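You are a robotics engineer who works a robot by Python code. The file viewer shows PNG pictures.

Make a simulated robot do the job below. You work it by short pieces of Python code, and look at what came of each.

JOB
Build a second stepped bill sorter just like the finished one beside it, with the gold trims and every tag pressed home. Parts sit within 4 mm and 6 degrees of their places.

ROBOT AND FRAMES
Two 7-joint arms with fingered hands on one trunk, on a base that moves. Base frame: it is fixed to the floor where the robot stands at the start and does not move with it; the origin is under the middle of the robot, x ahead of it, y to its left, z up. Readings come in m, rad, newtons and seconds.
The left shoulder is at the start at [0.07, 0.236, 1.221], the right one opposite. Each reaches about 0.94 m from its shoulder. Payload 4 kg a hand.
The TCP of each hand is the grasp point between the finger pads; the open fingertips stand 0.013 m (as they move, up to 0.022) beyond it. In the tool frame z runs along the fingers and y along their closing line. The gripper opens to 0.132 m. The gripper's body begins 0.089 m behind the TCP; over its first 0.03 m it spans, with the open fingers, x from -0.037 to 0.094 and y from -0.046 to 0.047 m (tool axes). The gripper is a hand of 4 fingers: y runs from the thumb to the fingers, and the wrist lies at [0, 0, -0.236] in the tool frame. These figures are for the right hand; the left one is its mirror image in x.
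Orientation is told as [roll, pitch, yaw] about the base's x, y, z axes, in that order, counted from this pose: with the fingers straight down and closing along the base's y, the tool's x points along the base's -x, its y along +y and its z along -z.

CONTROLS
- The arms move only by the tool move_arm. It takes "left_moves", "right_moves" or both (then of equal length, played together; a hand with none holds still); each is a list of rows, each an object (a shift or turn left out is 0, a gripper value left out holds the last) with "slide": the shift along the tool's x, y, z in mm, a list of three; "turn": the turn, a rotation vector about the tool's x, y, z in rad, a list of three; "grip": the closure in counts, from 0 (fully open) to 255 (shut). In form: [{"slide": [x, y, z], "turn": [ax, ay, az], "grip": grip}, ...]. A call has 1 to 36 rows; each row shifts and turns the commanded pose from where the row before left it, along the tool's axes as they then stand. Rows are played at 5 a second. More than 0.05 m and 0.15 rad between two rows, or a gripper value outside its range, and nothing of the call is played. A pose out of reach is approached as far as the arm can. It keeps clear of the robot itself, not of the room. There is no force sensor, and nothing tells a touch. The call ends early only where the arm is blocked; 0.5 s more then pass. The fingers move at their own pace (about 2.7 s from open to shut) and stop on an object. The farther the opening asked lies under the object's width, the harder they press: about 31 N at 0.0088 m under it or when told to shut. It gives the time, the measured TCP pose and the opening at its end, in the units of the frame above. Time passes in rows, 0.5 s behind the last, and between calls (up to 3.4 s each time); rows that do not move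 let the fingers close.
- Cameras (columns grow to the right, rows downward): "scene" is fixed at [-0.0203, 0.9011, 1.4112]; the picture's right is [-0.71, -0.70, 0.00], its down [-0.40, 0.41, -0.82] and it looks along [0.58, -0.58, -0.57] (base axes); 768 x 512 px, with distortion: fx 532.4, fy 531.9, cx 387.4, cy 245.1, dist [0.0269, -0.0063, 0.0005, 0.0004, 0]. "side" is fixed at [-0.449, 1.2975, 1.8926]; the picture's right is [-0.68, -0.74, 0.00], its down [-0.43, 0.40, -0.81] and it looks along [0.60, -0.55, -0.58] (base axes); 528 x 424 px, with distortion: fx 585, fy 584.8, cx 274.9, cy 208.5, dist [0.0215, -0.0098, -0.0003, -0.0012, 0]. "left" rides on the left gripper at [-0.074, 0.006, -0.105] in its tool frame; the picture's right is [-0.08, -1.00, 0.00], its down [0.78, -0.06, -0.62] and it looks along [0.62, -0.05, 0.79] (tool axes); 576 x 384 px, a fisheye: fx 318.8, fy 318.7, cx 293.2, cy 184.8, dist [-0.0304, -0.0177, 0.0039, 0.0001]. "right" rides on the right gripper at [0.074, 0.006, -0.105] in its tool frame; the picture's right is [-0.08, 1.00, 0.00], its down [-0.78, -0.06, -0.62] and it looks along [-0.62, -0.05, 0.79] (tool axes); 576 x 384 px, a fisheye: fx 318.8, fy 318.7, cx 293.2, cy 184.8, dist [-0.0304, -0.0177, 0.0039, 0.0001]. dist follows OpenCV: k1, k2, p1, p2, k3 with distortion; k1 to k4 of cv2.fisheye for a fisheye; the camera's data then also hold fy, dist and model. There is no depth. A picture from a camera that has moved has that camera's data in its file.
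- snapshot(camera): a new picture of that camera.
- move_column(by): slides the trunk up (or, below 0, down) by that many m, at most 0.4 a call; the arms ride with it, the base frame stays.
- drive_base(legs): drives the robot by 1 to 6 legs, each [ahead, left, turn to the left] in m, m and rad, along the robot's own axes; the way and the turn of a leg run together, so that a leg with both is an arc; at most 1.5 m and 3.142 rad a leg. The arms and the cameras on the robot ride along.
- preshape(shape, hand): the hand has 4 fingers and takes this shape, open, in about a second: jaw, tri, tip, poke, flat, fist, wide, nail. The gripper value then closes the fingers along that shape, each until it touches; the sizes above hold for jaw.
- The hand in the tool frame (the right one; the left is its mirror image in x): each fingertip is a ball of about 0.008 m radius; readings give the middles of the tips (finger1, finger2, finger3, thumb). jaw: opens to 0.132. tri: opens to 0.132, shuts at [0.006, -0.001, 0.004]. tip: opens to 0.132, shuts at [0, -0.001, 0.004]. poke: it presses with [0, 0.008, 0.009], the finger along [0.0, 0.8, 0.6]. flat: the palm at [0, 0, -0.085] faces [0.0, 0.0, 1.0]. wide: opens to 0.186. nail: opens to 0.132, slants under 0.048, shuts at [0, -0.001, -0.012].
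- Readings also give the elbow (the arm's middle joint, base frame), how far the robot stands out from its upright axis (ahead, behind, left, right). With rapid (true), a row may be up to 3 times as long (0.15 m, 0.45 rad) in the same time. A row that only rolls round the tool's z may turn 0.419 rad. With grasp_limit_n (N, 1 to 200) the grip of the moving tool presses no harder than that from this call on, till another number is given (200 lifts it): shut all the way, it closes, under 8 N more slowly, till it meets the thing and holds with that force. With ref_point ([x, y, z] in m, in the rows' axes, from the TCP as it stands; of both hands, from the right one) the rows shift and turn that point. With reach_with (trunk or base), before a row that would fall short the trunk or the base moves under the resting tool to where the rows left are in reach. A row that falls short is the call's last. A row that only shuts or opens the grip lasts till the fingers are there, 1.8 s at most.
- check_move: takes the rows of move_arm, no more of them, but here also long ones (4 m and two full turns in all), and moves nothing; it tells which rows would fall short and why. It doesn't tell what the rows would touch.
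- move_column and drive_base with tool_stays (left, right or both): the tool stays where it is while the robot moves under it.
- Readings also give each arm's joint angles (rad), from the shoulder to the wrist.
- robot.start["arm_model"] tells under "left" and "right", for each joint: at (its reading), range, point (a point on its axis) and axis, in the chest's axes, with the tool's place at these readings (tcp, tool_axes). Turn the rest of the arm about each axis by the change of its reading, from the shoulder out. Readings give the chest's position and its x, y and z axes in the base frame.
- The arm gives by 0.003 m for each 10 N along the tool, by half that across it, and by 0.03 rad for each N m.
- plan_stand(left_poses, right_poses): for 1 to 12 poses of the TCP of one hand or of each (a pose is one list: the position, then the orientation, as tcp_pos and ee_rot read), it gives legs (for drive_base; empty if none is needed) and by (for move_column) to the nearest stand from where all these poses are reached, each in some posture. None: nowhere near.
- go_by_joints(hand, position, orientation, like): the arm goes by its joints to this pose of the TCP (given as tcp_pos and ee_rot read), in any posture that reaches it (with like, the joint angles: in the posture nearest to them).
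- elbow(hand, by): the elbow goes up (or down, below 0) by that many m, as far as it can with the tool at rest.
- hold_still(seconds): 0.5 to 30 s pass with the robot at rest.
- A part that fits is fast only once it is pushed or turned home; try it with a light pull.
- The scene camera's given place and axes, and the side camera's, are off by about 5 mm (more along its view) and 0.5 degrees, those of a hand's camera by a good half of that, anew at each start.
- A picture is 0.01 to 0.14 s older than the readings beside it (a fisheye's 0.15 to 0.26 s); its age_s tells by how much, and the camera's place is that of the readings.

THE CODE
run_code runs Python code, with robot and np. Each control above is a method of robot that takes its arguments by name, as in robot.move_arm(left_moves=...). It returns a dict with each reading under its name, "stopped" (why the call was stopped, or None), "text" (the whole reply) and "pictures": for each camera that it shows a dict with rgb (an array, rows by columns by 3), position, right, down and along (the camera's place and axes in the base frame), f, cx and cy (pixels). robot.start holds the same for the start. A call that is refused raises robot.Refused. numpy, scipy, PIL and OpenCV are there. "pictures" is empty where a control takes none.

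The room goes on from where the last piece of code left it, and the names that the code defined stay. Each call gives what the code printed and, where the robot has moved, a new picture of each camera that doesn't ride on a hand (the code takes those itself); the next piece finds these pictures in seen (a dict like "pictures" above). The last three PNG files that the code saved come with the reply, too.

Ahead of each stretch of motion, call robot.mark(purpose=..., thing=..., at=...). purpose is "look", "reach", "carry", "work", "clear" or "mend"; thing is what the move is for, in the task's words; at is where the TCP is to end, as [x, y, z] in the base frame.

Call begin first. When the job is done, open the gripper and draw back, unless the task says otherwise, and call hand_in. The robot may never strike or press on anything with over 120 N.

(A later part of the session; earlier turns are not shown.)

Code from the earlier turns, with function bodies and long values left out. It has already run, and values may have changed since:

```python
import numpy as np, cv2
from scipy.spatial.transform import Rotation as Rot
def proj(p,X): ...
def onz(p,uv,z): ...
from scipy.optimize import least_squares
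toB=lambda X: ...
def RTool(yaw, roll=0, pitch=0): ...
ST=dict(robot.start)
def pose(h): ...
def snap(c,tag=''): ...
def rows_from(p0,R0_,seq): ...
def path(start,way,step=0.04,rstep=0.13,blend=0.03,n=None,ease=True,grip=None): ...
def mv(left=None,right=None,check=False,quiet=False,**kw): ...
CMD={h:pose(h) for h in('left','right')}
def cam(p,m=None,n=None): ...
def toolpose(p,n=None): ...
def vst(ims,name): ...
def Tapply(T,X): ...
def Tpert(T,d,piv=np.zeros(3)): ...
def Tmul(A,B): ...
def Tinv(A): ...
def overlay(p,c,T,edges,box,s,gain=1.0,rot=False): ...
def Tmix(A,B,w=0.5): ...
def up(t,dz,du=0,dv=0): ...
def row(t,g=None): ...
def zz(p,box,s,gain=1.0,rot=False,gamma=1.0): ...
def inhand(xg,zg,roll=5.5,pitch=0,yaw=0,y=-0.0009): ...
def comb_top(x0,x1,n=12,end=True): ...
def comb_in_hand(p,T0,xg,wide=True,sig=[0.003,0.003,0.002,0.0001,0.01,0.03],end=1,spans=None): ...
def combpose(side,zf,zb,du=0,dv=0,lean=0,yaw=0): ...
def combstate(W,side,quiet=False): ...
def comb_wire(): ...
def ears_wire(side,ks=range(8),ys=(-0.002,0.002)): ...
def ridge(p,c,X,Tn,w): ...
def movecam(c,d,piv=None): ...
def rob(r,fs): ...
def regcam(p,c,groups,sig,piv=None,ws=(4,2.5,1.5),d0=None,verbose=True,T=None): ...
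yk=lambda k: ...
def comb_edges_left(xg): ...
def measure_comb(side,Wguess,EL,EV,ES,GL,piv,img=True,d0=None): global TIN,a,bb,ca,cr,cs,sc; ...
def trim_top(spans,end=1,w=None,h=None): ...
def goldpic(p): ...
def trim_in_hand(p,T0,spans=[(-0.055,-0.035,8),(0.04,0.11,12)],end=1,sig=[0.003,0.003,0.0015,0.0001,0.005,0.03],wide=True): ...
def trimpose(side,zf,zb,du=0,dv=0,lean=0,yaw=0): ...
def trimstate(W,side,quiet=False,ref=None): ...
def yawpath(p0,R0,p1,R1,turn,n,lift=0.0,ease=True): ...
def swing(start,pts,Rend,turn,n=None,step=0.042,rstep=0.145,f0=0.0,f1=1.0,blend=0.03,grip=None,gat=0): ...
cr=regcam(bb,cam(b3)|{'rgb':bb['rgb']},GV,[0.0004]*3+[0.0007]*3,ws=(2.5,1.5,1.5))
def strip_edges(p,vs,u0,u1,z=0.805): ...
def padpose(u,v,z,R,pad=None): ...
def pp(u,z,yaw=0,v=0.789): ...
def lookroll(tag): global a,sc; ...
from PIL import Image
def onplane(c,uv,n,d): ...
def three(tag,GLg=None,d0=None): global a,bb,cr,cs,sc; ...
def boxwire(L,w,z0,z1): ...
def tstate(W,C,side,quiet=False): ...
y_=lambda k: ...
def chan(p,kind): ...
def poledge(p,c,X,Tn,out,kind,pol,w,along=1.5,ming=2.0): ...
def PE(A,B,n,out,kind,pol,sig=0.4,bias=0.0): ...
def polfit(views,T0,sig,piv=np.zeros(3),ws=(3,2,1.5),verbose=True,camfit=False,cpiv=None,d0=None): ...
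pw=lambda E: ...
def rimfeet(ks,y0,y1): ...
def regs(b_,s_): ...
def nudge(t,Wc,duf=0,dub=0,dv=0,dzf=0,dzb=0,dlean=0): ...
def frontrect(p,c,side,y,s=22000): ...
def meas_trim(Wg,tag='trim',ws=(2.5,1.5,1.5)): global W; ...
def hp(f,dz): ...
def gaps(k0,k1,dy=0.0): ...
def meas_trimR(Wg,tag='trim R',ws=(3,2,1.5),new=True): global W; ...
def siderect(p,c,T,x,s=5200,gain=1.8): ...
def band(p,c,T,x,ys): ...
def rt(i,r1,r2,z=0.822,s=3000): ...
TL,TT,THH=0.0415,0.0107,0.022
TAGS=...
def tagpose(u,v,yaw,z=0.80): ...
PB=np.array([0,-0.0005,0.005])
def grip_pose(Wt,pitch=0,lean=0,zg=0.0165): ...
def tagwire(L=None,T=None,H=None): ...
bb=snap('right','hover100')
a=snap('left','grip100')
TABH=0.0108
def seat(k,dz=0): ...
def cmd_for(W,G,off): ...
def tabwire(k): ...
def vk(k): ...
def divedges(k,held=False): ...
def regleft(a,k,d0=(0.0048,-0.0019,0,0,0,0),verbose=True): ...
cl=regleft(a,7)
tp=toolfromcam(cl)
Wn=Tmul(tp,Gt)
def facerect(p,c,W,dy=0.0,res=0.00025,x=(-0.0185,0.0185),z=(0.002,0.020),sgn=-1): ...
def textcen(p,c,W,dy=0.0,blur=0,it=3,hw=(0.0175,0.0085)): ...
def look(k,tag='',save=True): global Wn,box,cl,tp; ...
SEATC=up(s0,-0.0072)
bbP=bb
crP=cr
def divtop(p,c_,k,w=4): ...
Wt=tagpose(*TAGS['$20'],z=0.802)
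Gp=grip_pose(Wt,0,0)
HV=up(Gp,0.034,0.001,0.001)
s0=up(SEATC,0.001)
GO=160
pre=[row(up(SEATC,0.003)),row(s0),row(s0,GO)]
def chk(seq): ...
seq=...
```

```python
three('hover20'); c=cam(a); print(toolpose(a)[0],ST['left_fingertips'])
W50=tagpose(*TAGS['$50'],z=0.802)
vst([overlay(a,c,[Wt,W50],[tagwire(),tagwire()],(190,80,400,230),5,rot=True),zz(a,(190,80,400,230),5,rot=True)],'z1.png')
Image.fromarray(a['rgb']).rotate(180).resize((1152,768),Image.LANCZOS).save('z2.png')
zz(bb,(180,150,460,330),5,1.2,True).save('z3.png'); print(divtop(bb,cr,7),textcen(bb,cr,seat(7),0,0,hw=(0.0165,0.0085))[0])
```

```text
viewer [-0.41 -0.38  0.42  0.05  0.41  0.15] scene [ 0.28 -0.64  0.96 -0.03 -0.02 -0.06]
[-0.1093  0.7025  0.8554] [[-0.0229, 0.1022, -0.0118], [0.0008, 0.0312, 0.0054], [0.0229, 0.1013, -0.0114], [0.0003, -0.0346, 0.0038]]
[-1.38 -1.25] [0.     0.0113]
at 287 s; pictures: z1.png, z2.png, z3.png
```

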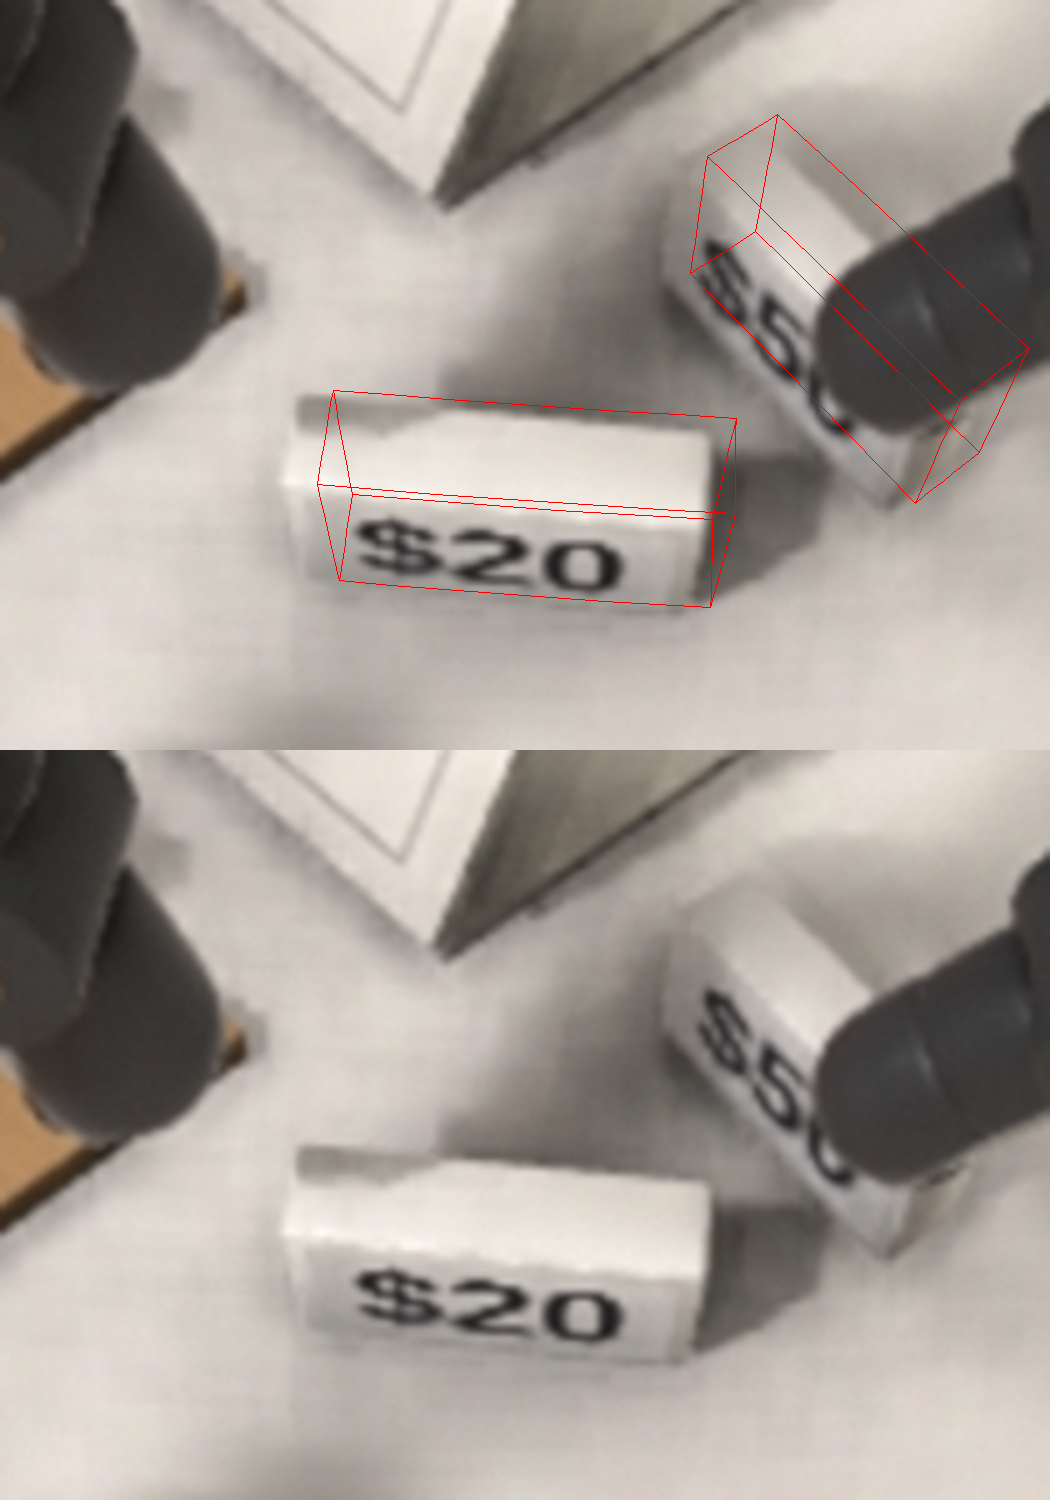

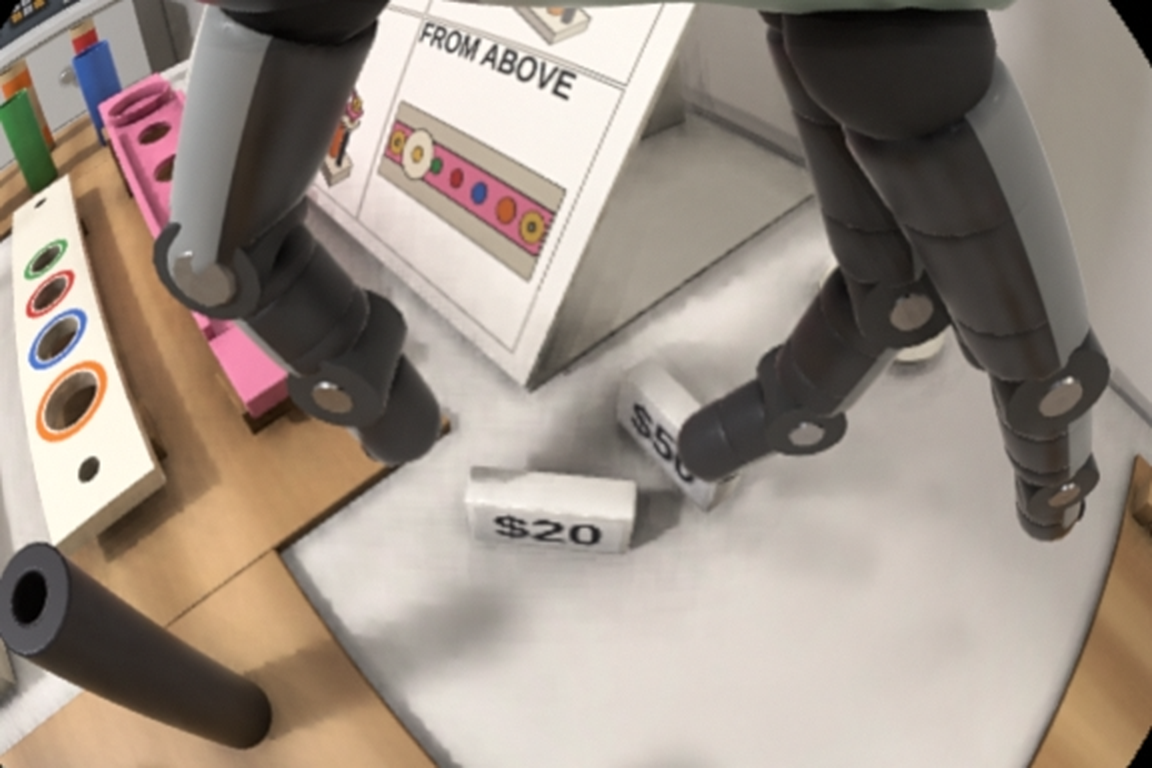

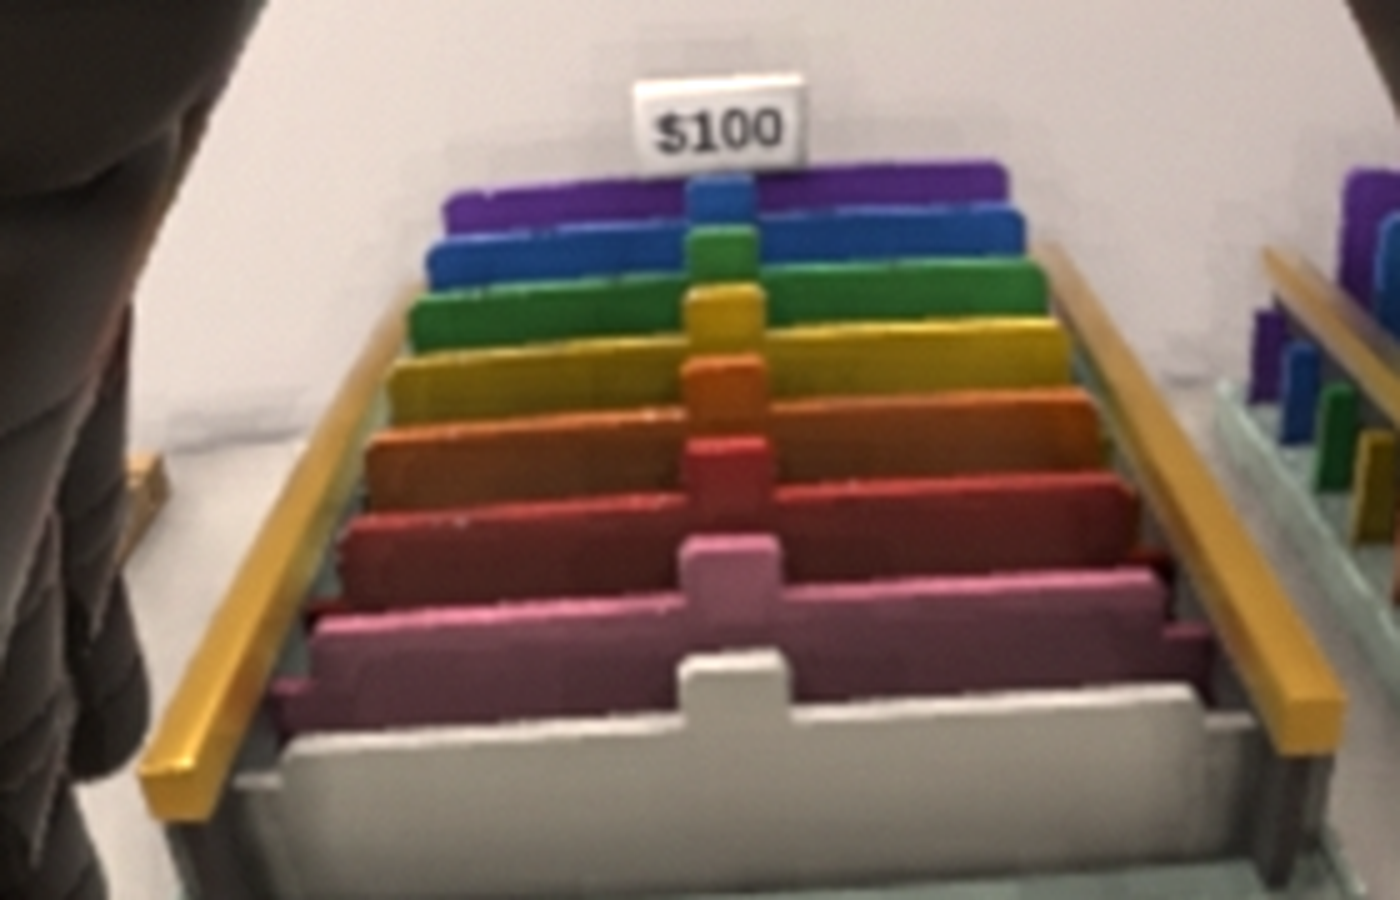

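```python
def unrot(box,s,x,y): return np.array([box[2]-x/s-0.5,box[3]-y/s-0.5])
CN={'tbl':(-1,1,1),'tbr':(1,1,1),'tfl':(-1,-1,1),'tfr':(1,-1,1),'bfl':(-1,-1,0),'bfr':(1,-1,0),'bbr':(1,1,0),'bbl':(-1,1,0)}
def tagfit(c,box,s,pts,W0,z0=0.802,sz=0.0012,L=0.0403):
    uv=np.array([unrot(box,s,*p) for p in pts.values()]); X=np.array([CN[k] for k in pts])*[L/2,TT/2,THH]
    y0=np.degrees(np.arctan2(W0[1][1,0],W0[1][0,0]))
    f=lambda x: np.r_[((proj(c,Tapply(tagpose(x[0],x[1],x[2],x[3]),X))-uv)/0.6).ravel(),(x[3]-z0)/sz]
    r=least_squares(f,[W0[0][0],W0[0][1],y0,z0],x_scale=[0.001,0.001,1,0.001]); print(np.round(r.x,4),'rms px',np.round(0.6*np.sqrt(np.mean(r.fun[:-1]**2)),2))
    return tagpose(*r.x)
bx1=(190,80,400,230)
W20=tagfit(c,bx1,5,dict(tbl=(298,397),tbr=(712,435),tfr=(708,525),tfl=(284,485),bfr=(690,612)),Wt)
W50=tagfit(c,bx1,5,dict(tbl=(752,122),tfl=(680,168),bfl=(668,280),bfr=(888,508)),W50,z0=W20[0][2],sz=0.0003)
print('50 corners in the 20 frame',np.round(1000*Tapply(Tinv(W20),Tapply(W50,np.array([CN[k] for k in('tfr','tbr','tfl')])*[0.02,TT/2,THH])),1))
print('sheet corner',onz(c,unrot(bx1,5,445,212),0.802),'sheet base',onz(c,unrot(bx1,5,750,0),0.802))
overlay(a,c,[W20,W50],[tagwire(),tagwire()],bx1,6,rot=True).save('z1.png')
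```

```text
[-0.1121  0.7021 41.2052  0.8027] rms px 0.76
[-0.1051  0.7448 -6.9057  0.8025] rms px 0.67
50 corners in the 20 frame [[42.7  9.1 21.8]
 [50.7 16.2 21.8]
 [16.  38.8 21.8]]
sheet corner [[-0.1521  0.7297  0.802 ]] sheet base [[-0.1511  0.7865  0.802 ]]
at 287 s; pictures: z1.png
```

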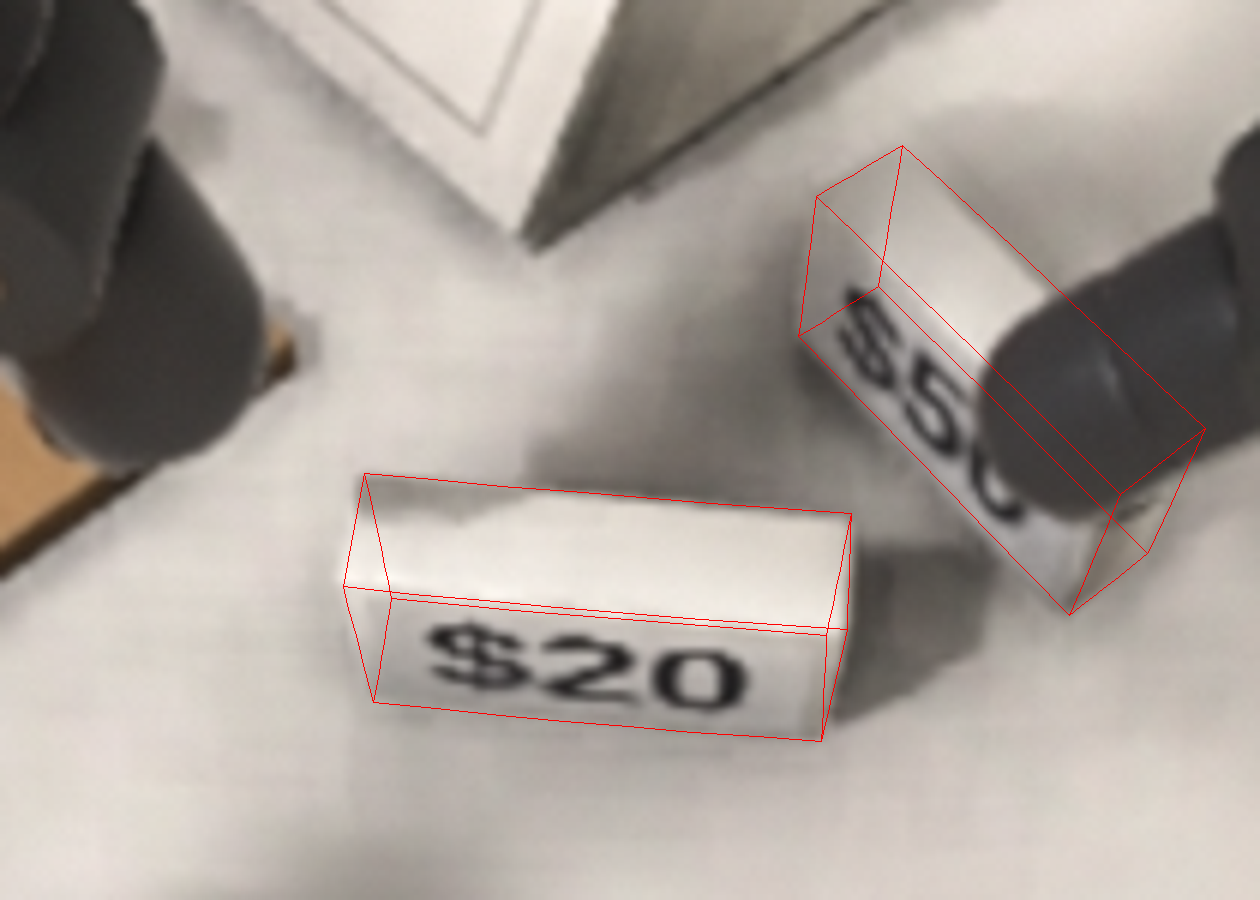

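```python
def yawof(W): return np.degrees(np.arctan2(W[1][1,0],W[1][0,0]))
Gp=grip_pose(tagpose(W20[0][0],W20[0][1],yawof(W20)-2.5,W20[0][2]),3,0,zg=0.0168)
Gp=(Gp[0]+W20[1]@[0.001,0,0],Gp[1])
def goto_rel(Gp,a):
    tp_=toolpose(a); return (CMD['left'][0]+Gp[0]-tp_[0],Gp[1])
GC=goto_rel(Gp,a); print(GC[0],Gp[0])
robot.mark(purpose='reach',thing='$20 tag',at=list(toB(Gp[0])))
mv(left=path(CMD['left'],[up(GC,0.016),GC],n=4,blend=0.008))
```

```text
[-0.1111  0.7067  0.8266] [-0.1108  0.7029  0.8245]
left T [-0.1104  0.7041  0.8231] rpyT [  0.11   2.86 -51.29] gap 0.0489 q [1.578, 1.894, -2.012, 1.628, -1.1, -0.065, 0.85] elb [-0.12  0.43  1.26]
   err mm [ 0.7 -2.6 -3.5] deg [-0.03 -0.17  0.  ] rows 4 t 288.8
at 289 s; pictures: scene, side
```

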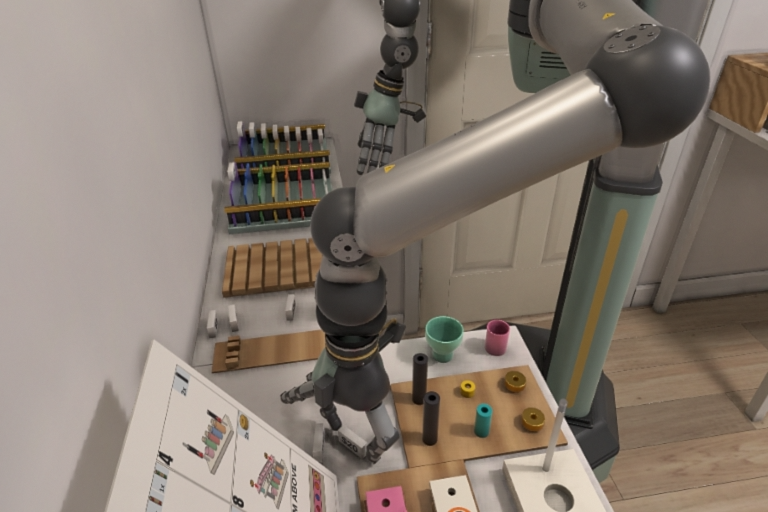

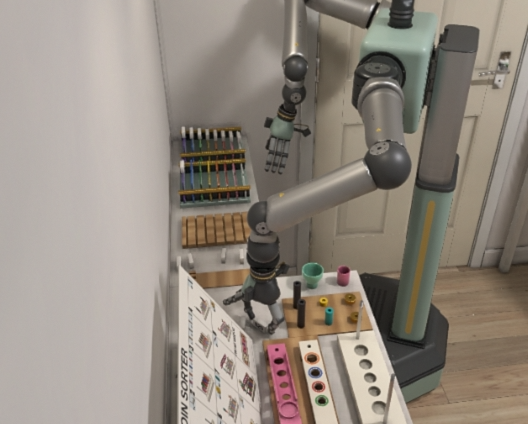

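```python
a=snap('left','at20'); c=cam(a); print(toolpose(a)[0])
bx1=(190,110,400,240)
vst([overlay(a,c,[W20,W50],[tagwire(),tagwire()],bx1,5,rot=True),zz(a,bx1,5,rot=True)],'z1.png')
```

```text
[-0.1111  0.704   0.824 ]
at 289 s; pictures: z1.png
```

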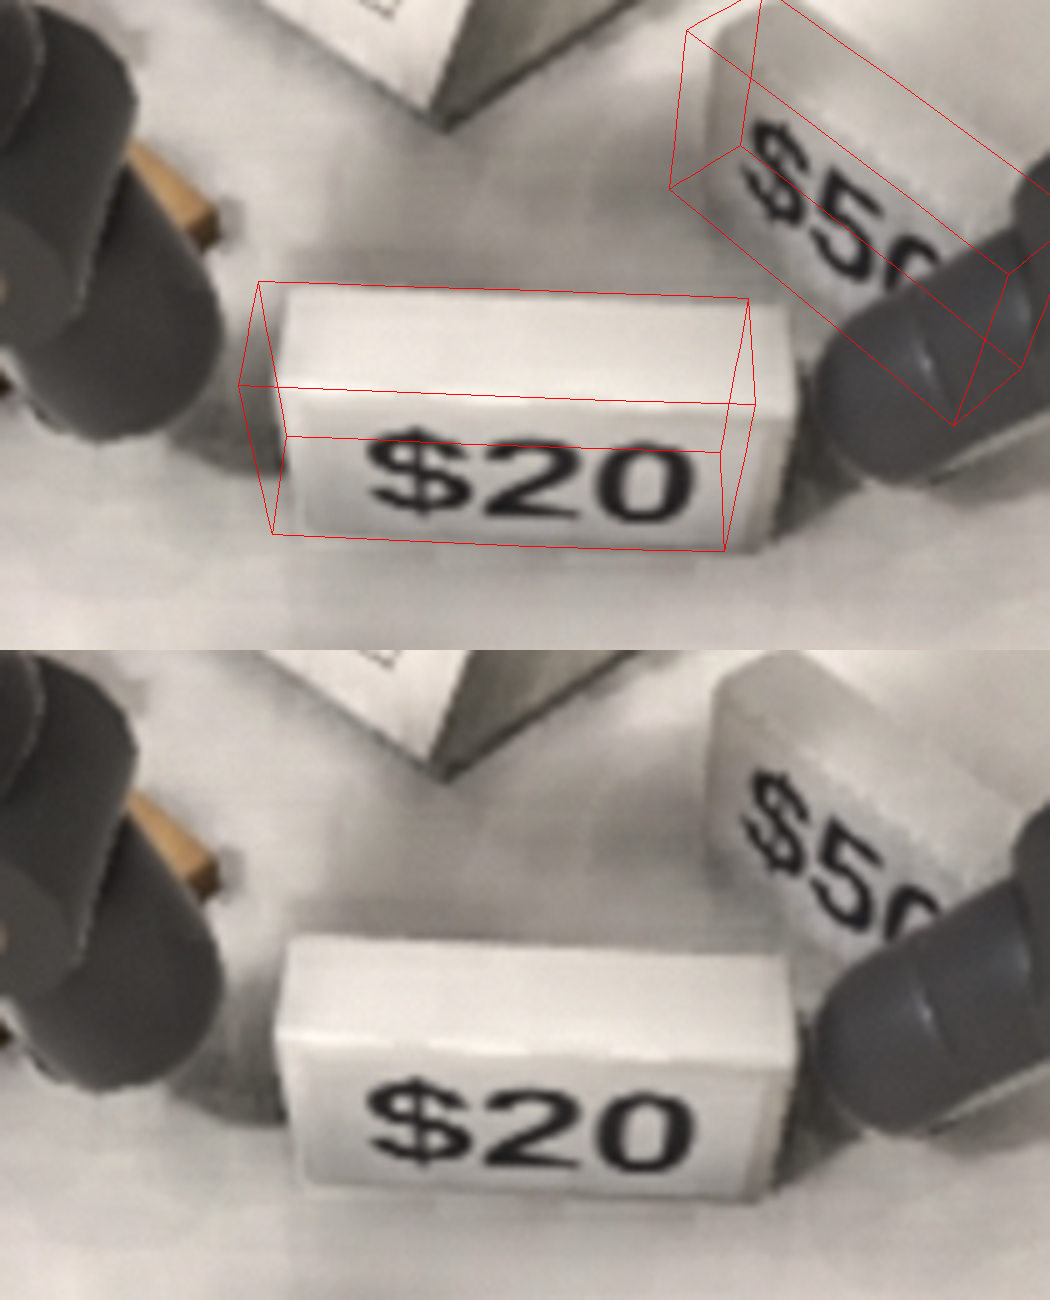

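```python
W20=tagfit(c,bx1,5,dict(tbl=(292,287),tbr=(785,308),tfr=(797,415),tfl=(276,382),bfl=(305,535),bfr=(762,552)),W20)
def pinchrel(a,W):
    tp_=toolpose(a); r=1000*Tapply(Tinv(W),Tapply(tp_,PB)); print('pinch centre in the tag frame',np.round(r,1)); return r
r=pinchrel(a,W20); aG=a
W50=tagfit(c,bx1,5,dict(tfl=(712,45),tbl=(788,2),bfl=(706,205)),W50,z0=W20[0][2],sz=0.0003)
W50rel=Tmul(Tinv(W20),W50)
if abs(r[1])<2.2:
    mv(left=[row(CMD['left'],255)],grasp_limit_n=26); print(ST['left_fingertips'])
```

```text
[-0.1099  0.7042 40.4113  0.8021] rms px 0.64
pinch centre in the tag frame [-1.6  0.9 16.9]
[-0.1018  0.7467 -3.4448  0.8021] rms px 0.84
left T [-0.1105  0.7042  0.823 ] rpyT [  0.06   2.98 -51.06] gap 0.0359 q [1.578, 1.894, -2.014, 1.628, -1.1, -0.065, 0.85] elb [-0.12  0.43  1.26]
   err mm [ 0.7 -2.5 -3.6] deg [ 0.02 -0.06  0.23] rows 1 t 290.1
[[-0.0229, 0.0947, -0.0054], [0.0001, 0.026, 0.0049], [0.023, 0.0939, -0.0051], [-0.0006, -0.0269, 0.003]]
at 290 s; pictures: scene, side
```

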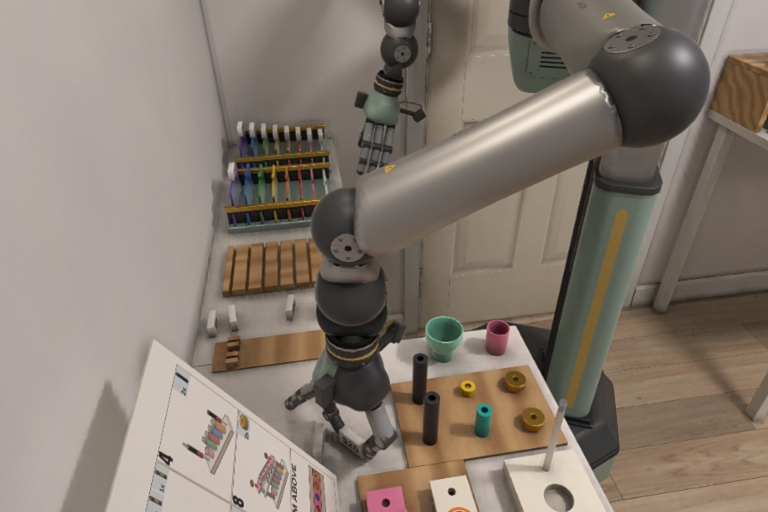

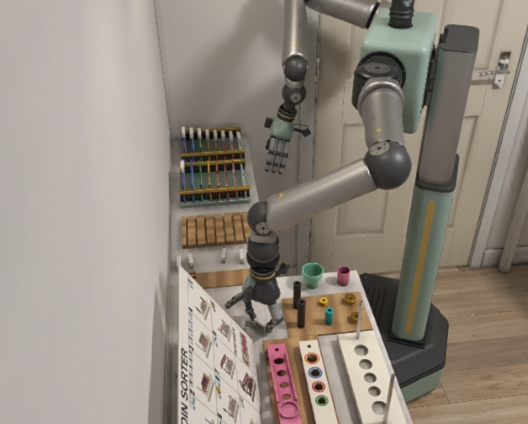

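```python
a=snap('left','grip20'); c=cam(a); print(toolpose(a)[0])
vst([overlay(a,c,[W20,W50],[tagwire(),tagwire()],bx1,5,rot=True),zz(a,bx1,5,rot=True)],'z1.png')
```

```text
[-0.1111  0.7042  0.8239]
at 290 s; pictures: z1.png
```

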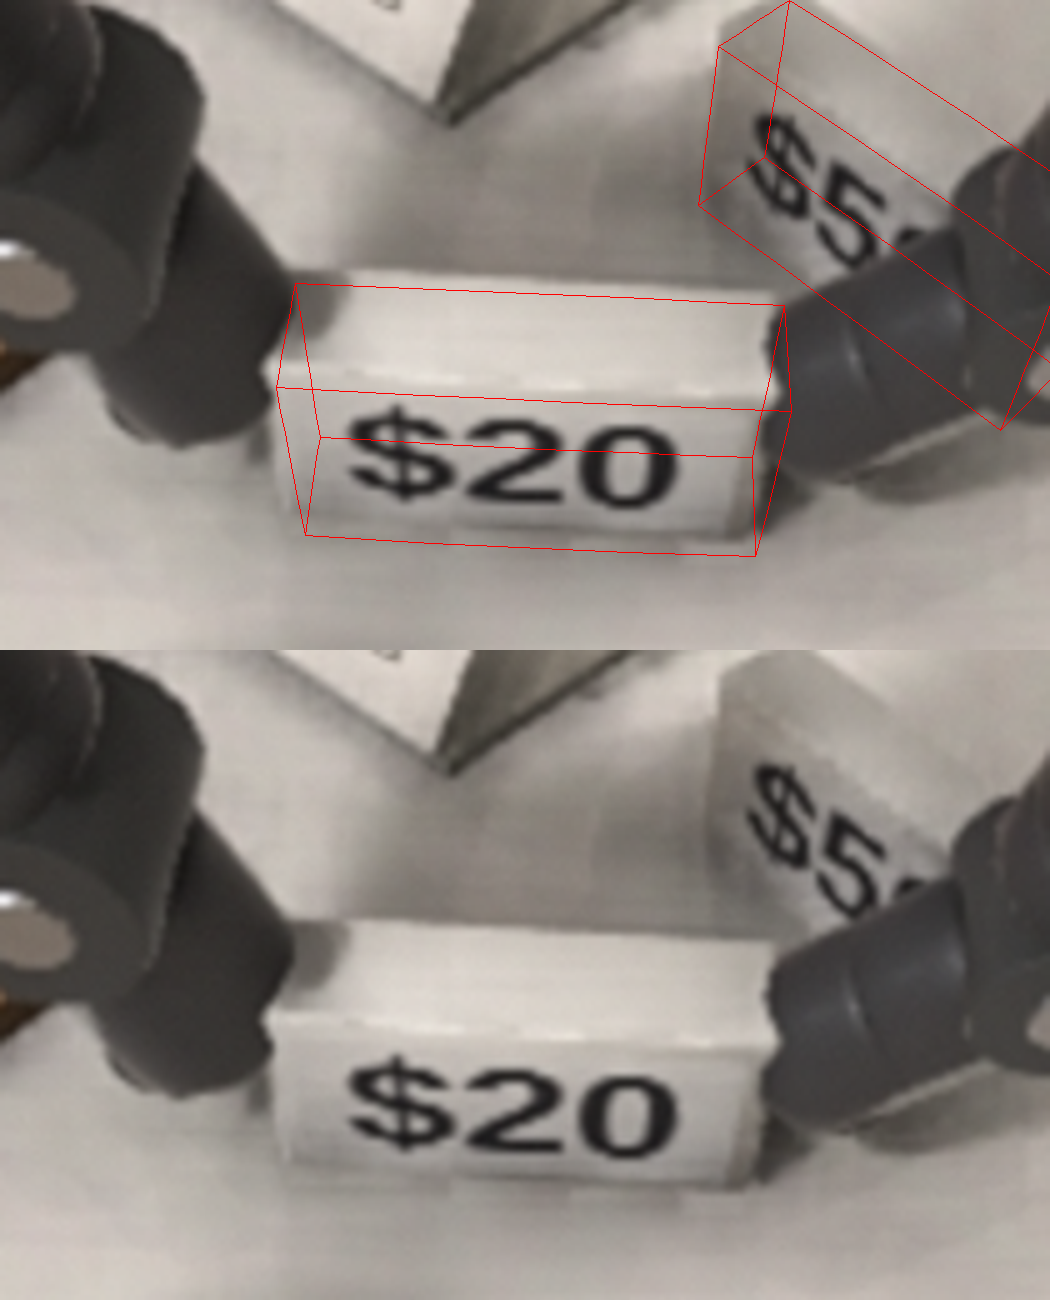

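```python
def inhand(aG,W,a):
    """the tag stood at W in picture aG and was shifted on the table by the pinch"""
    t0=textcen(aG,cam(aG),W,0,0.0007)[0]; c=cam(a)
    f=lambda x: (textcen(a,c,Tpert(W,np.array([x[0],x[1],0,0,0,0])),0,0.0007)[0]-t0)*1000
    x=least_squares(f,[0,0],x_scale=0.001,diff_step=None,jac=lambda x: np.array([(f(x+d)-f(x-d))/0.0006 for d in np.eye(2)*0.0003]).T).x
    W1=Tpert(W,np.array([x[0],x[1],0,0,0,0])); print('shift',np.round(x*1000,2),'text',np.round(t0*1000,2)); pinchrel(a,W1)
    return Tmul(Tinv(toolpose(a)),W1),t0
Gt,TXT=inhand(aG,W20,a); aH=a; W50g=Tmul(W20,W50rel)
OFFT=np.array([0.002,-0.0015,-0.0022])
HT=cmd_for(seat(5,TABH+0.0045),Gt,OFFT); print(HT[0],np.round(Rot.from_matrix(HT[1]@RTool(270).T).as_rotvec(degrees=True),1))
s0=CMD['left']
seq=path(s0,[up(s0,0.040),(np.array([0.13,0.78,0.895]),Tmix(s0,HT,0.6)[1]),(np.array([0.43,0.82,0.938]),HT[1]),up(HT,0.022,-0.01),HT],step=0.045,blend=0.035)
t=chk(seq); print(len(seq),t)
print(np.round([r[0] for r in seq],3))
```

```text
shift [-1.3  1.5] text [-0.01 10.37]
pinch centre in the tag frame [-0.2 -0.5 16.8]
[0.5323 0.828  0.9111] [ 2.8 -0.2 -2.2]
17 every row is in reach
[[-0.111  0.707  0.849]
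 [-0.085  0.715  0.87 ]
 [-0.043  0.727  0.875]
 [-0.     0.74   0.88 ]
 [ 0.042  0.753  0.885]
 [ 0.085  0.766  0.89 ]
 [ 0.128  0.778  0.895]
 [ 0.171  0.786  0.901]
 [ 0.215  0.791  0.907]
 [ 0.259  0.797  0.914]
 [ 0.303  0.803  0.92 ]
 [ 0.347  0.809  0.926]
 [ 0.391  0.815  0.932]
 [ 0.435  0.82   0.936]
 [ 0.48   0.824  0.935]
 [ 0.522  0.828  0.93 ]
 [ 0.532  0.828  0.911]]
at 290 s; pictures: scene, side
```

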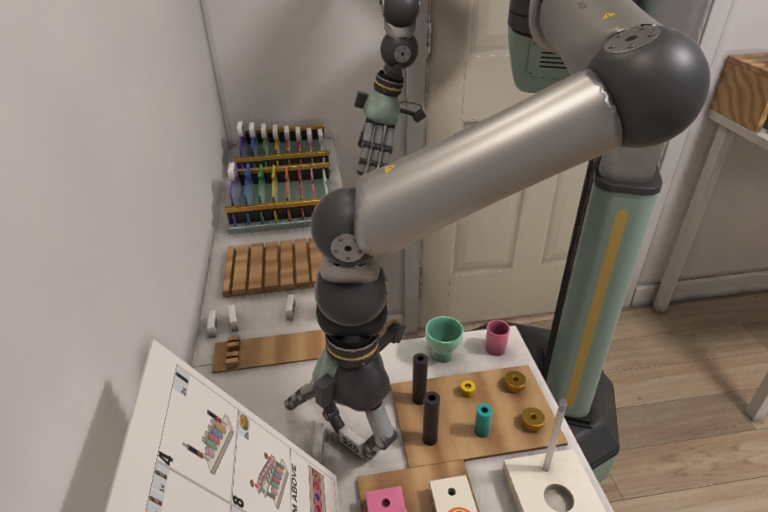

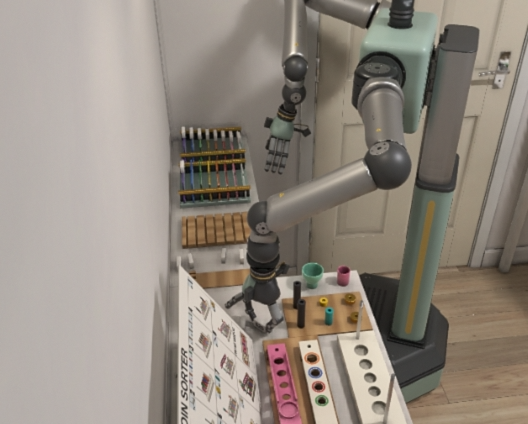

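```python
seq=path(s0,[up(s0,0.040),(np.array([0.13,0.78,0.895]),Tmix(s0,HT,0.6)[1]),(np.array([0.43,0.82,0.935]),HT[1]),up(HT,0.018,-0.012),up(HT,0.008)],step=0.045,blend=0.035)+[row(HT)]
robot.mark(purpose='carry',thing='$20 tag',at=list(toB(HT[0])))
mv(left=seq)
```

```text
left T [0.531  0.8256 0.909 ] rpyT [  0.4    2.46 -92.02] gap 0.0359 q [1.724, 0.365, -2.011, 1.349, -1.21, 0.178, 1.401] elb [0.27 0.7  1.31]
   err mm [-1.3 -2.4 -2.1] deg [-0.38 -0.26  0.15] rows 18 t 294.2
at 294 s; pictures: scene, side
```

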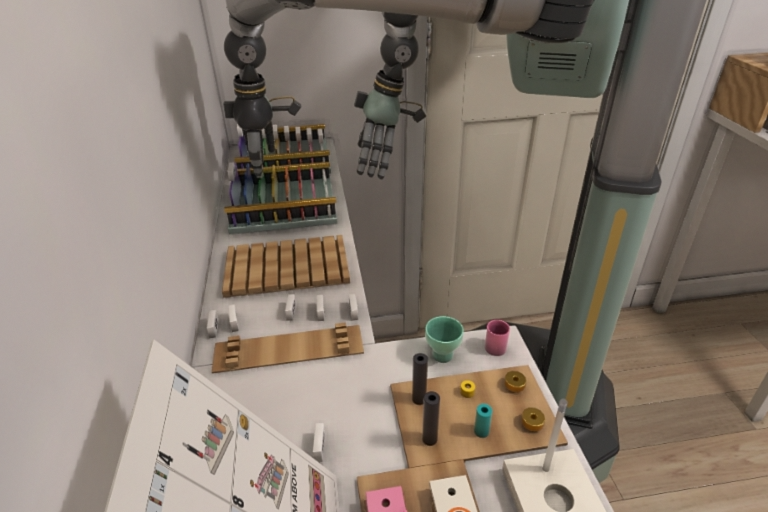

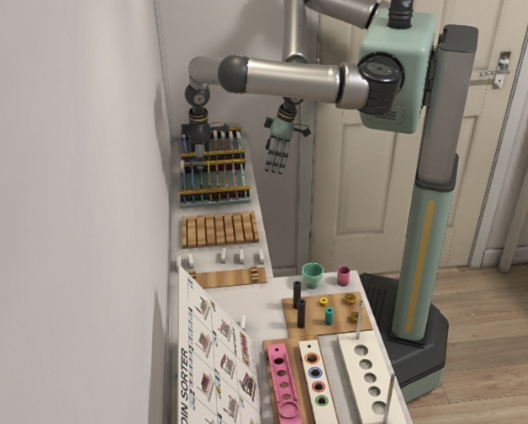

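```python
def trian(k,hw=(0.0150,0.0080),vb=0.0):
    """triangulate the print; gives the tag's pose"""
    W=Wn
    for i in range(3):
        tl=textcen(a,cl,W,0,0.0007,hw=hw)[0]; tr=textcen(bb,cr,W,0,0,hw=hw)[0]+[0,vb]
        dl=textcen(a,cl,W,0.001,0.0007,hw=hw)[0]-tl; dr=textcen(bb,cr,W,0.001,0,hw=hw)[0]+[0,vb]-tr
        dy=(tr[1]-tl[1])/(dl[1]-dr[1])*0.001; z=tl[1]+dl[1]*dy/0.001
        W=Tpert(W,np.array([tl[0]+dl[0]*dy/0.001-TXT[0],dy,z-TXT[1],0,0,0]))
    rel=Tmul(Tinv(seat(k)),W); print('triangulated rel',np.round(rel[0]*1000,2),'viewer x - left x',round(1000*(tr[0]-tl[0]),2),'div top in viewer',divtop(bb,cr,k,2),'in left',divtop(a,cl,k,2))
    return W,rel
rel=look(5); W2,rel2=trian(5)
```

```text
viewer [ 0.12 -0.33  0.38  0.06  0.13 -0.24] scene [ 1.05  0.12  0.81  0.04 -0.04 -0.47]
left d [ 5.9 -2.   3.6 -4.5  0.8 -4.2] rel mm [ 1.09 -3.2  18.98] deg [-0.6  -0.16  0.02]
text left [-0.69 11.53] viewer [-2.07  7.16] seen-cmd [ 3.  -4.5  1.5]
triangulated rel [ 0.36  0.31 14.89] viewer x - left x -1.42 div top in viewer [0.94 0.68] in left [-0.03 -0.01]
at 294 s; pictures: z1.png
```

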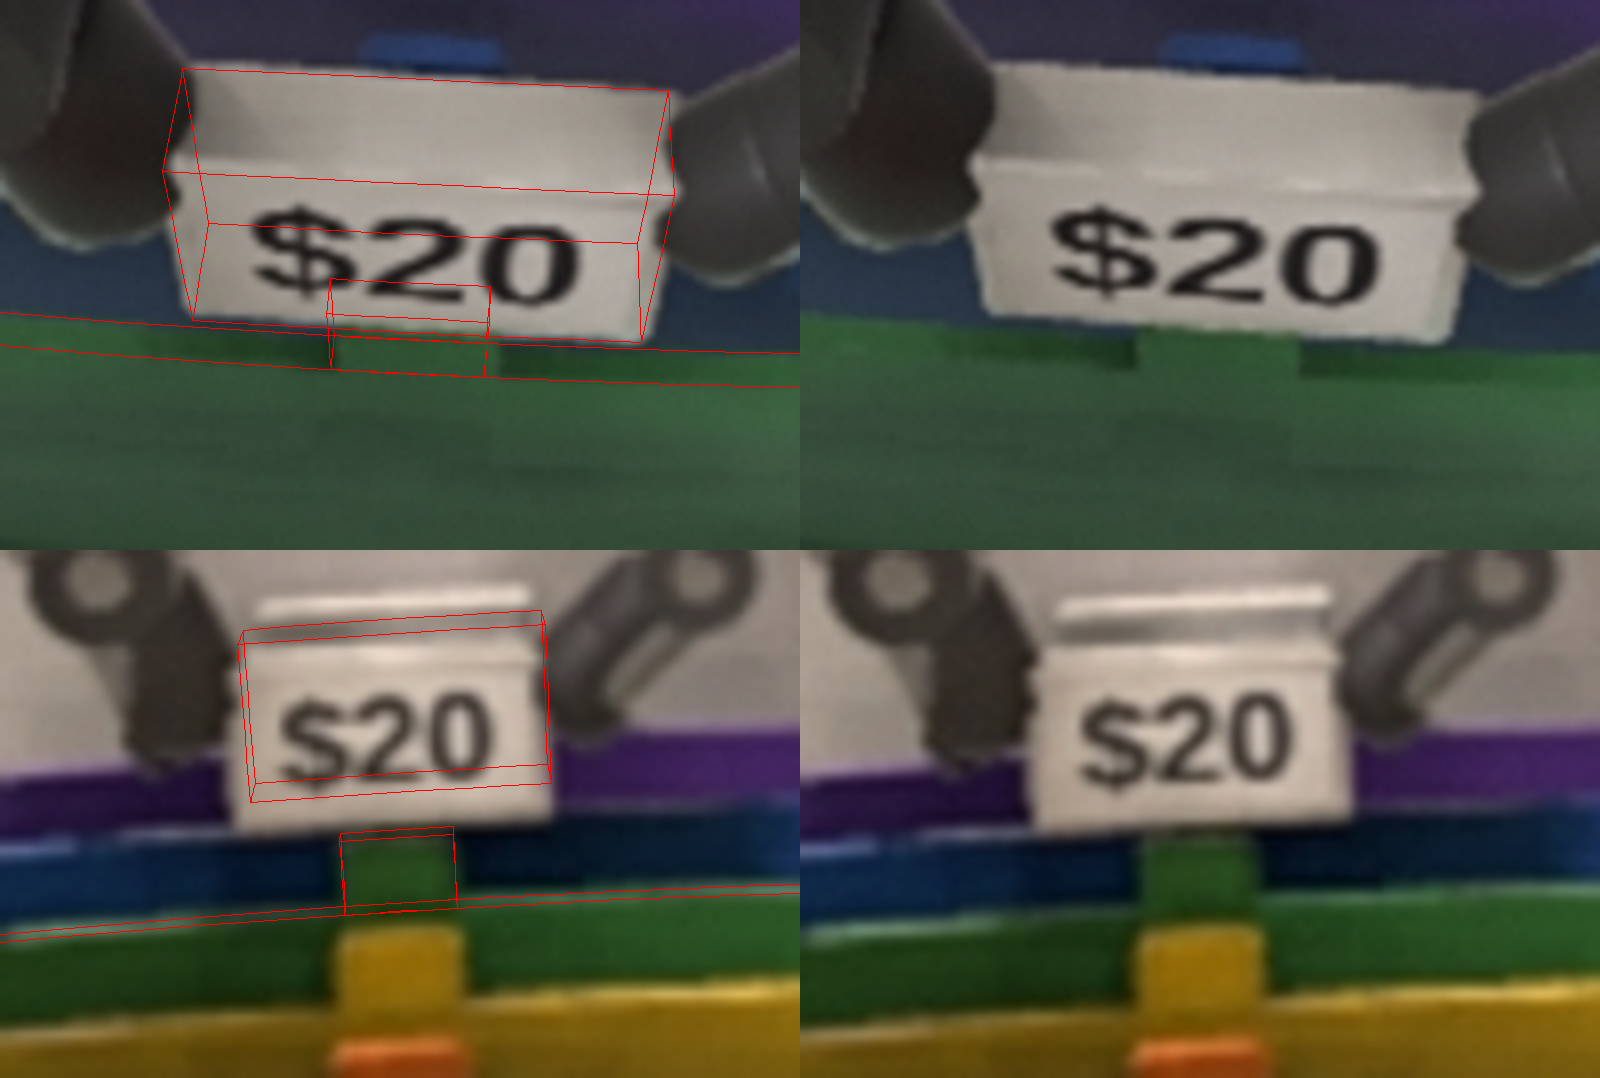

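```python
s0=CMD['left']; SEATC=up(s0,-rel2[0][2],0.0004,-0.0002)
t1=up(SEATC,0.007)
robot.mark(purpose='work',thing='$20 tag',at=list(toB(t1[0])))
mv(left=path(s0,[t1],n=3))
```

```text
left T [0.5331 0.8263 0.902 ] rpyT [  0.46   2.64 -92.02] gap 0.0359 q [1.712, 0.36, -2.012, 1.337, -1.201, 0.171, 1.398] elb [0.27 0.71 1.3 ]
   err mm [ 0.4 -1.5 -1.2] deg [-0.21 -0.33  0.15] rows 3 t 295.2
at 295 s; pictures: scene, side
```

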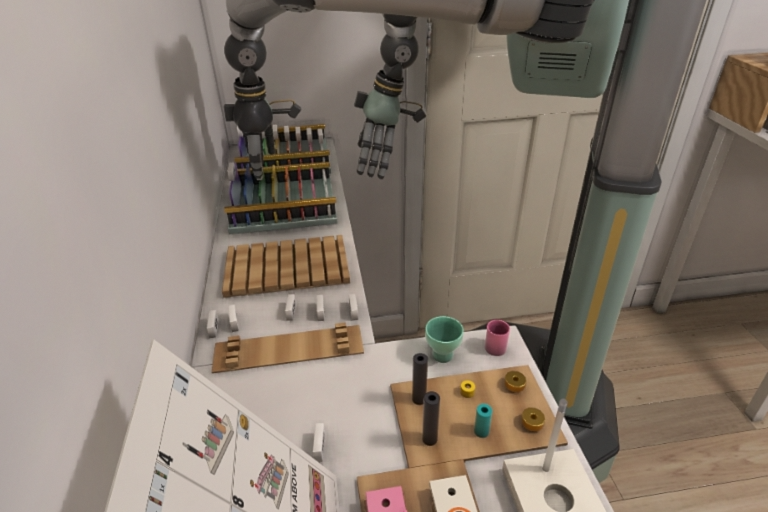

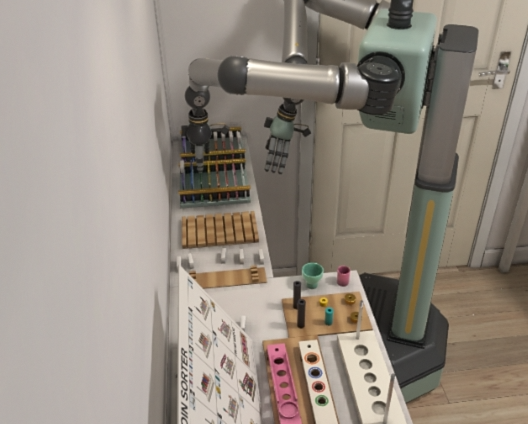

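```python
Gt=Tmul(Tinv(tp),Wn); rel=look(5); W2,rel2=trian(5)
```

```text
viewer [ 0.07 -0.18  0.3   0.08  0.19 -0.25] scene [ 1.27  0.12  0.74  0.04 -0.04 -0.46]
left d [ 5.5 -3.4  1.4  4.2 -0.8 -2.8] rel mm [ 1.93 -3.55 10.83] deg [-0.03 -0.21  0.05]
text left [-0.9  11.47] viewer [-2.58  8.12] seen-cmd [ 3.4 -4.9  1.2]
triangulated rel [ 1.03 -0.75  7.83] viewer x - left x -1.75 div top in viewer [0.26 0.38] in left [-0.42 -0.43]
at 295 s; pictures: z1.png
```

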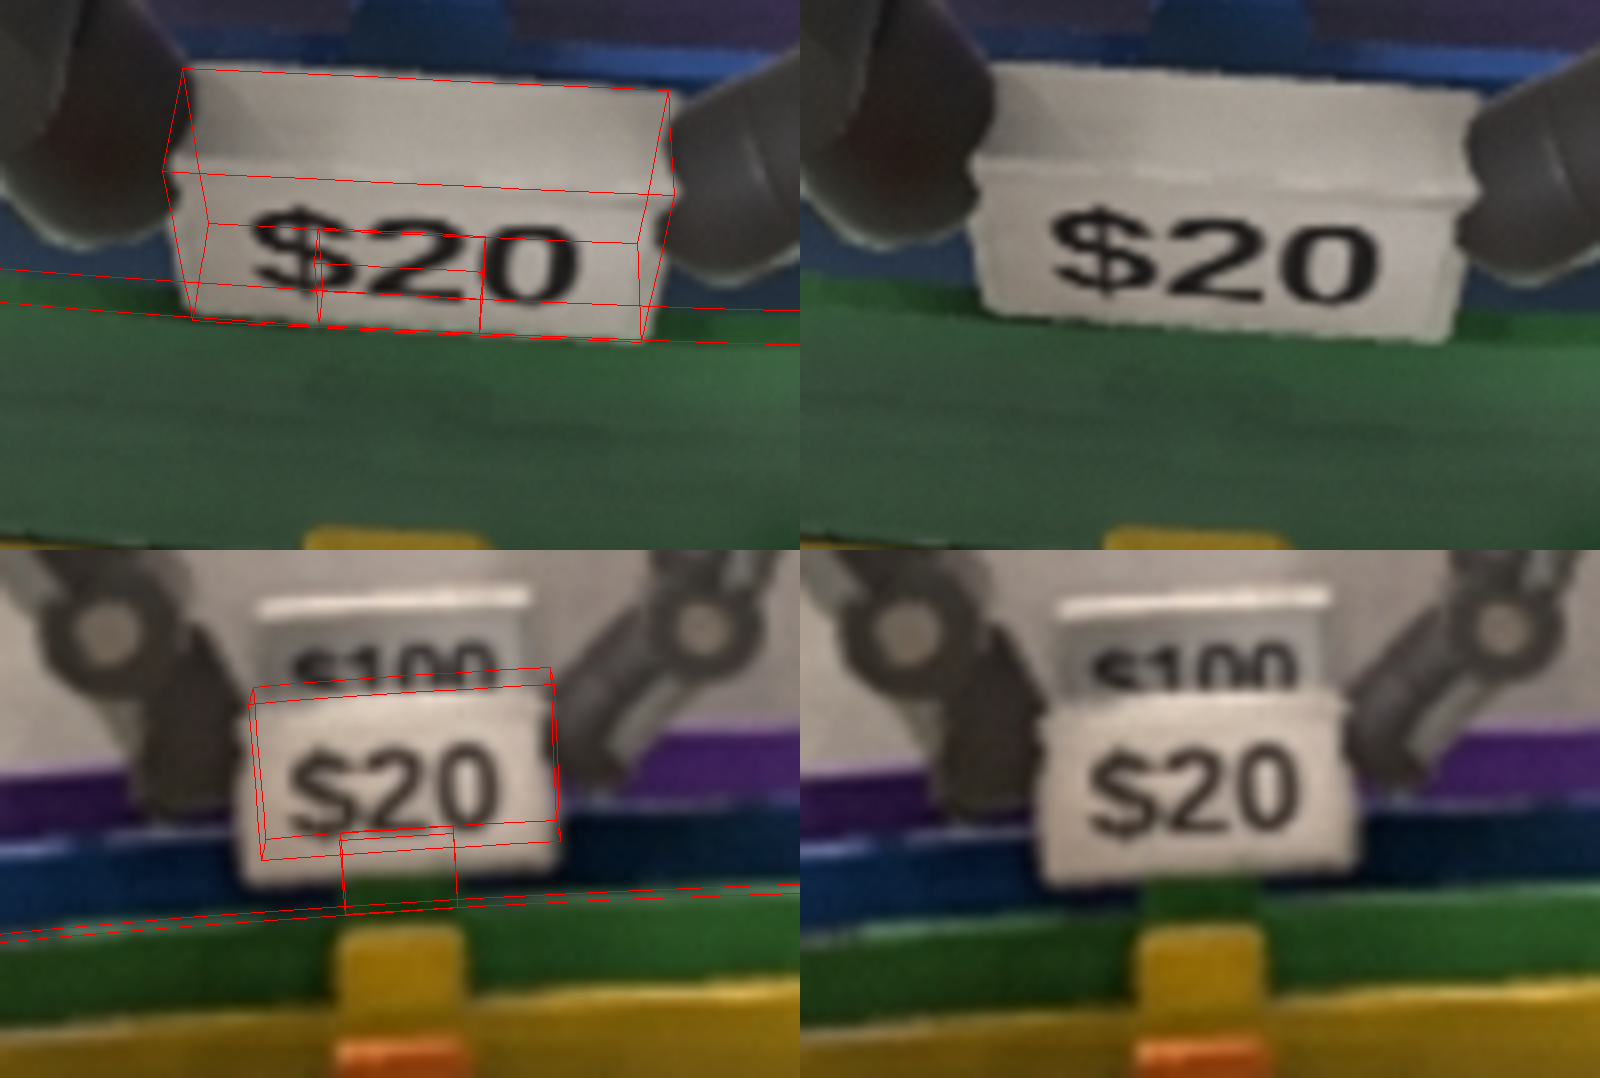

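```python
def press_pull(name,k,zrel,over=0.0072,pull=0.0062):
    global SEATC,bbP,crP,base_top
    base_top=divtop(bb,cr,k,2); s0=CMD['left']; SEATC=up(s0,-zrel)
    t1=up(SEATC,-over); robot.mark(purpose='work',thing=name+' tag',at=list(toB(t1[0])))
    mv(left=path(s0,[t1],n=4)); print('press about',round((pose('left')[0][2]-t1[0][2]+0.002)/0.0003),'N')
    bbP=snap('right','pressed')
    t2=up(SEATC,pull); robot.mark(purpose='work',thing=name+' tag',at=list(toB(t2[0])))
    mv(left=path(t1,[t2],n=3))
press_pull('$20',5,rel2[0][2])
```

```text
left T [0.5315 0.8275 0.8951] rpyT [  0.4    2.64 -91.97] gap 0.0362 q [1.693, 0.353, -2.016, 1.316, -1.19, 0.162, 1.389] elb [0.28 0.71 1.3 ]
   err mm [-1.2 -0.3  6.9] deg [-0.21 -0.27  0.21] rows 4 t 296.1
press about 30 N
left T [0.5326 0.8278 0.8994] rpyT [  0.4    2.64 -92.08] gap 0.0362 q [1.705, 0.36, -2.007, 1.333, -1.203, 0.164, 1.395] elb [0.28 0.71 1.3 ]
   err mm [-0.1  0.  -2.2] deg [-0.21 -0.27  0.1 ] rows 3 t 297.2
at 297 s; pictures: scene, side
```

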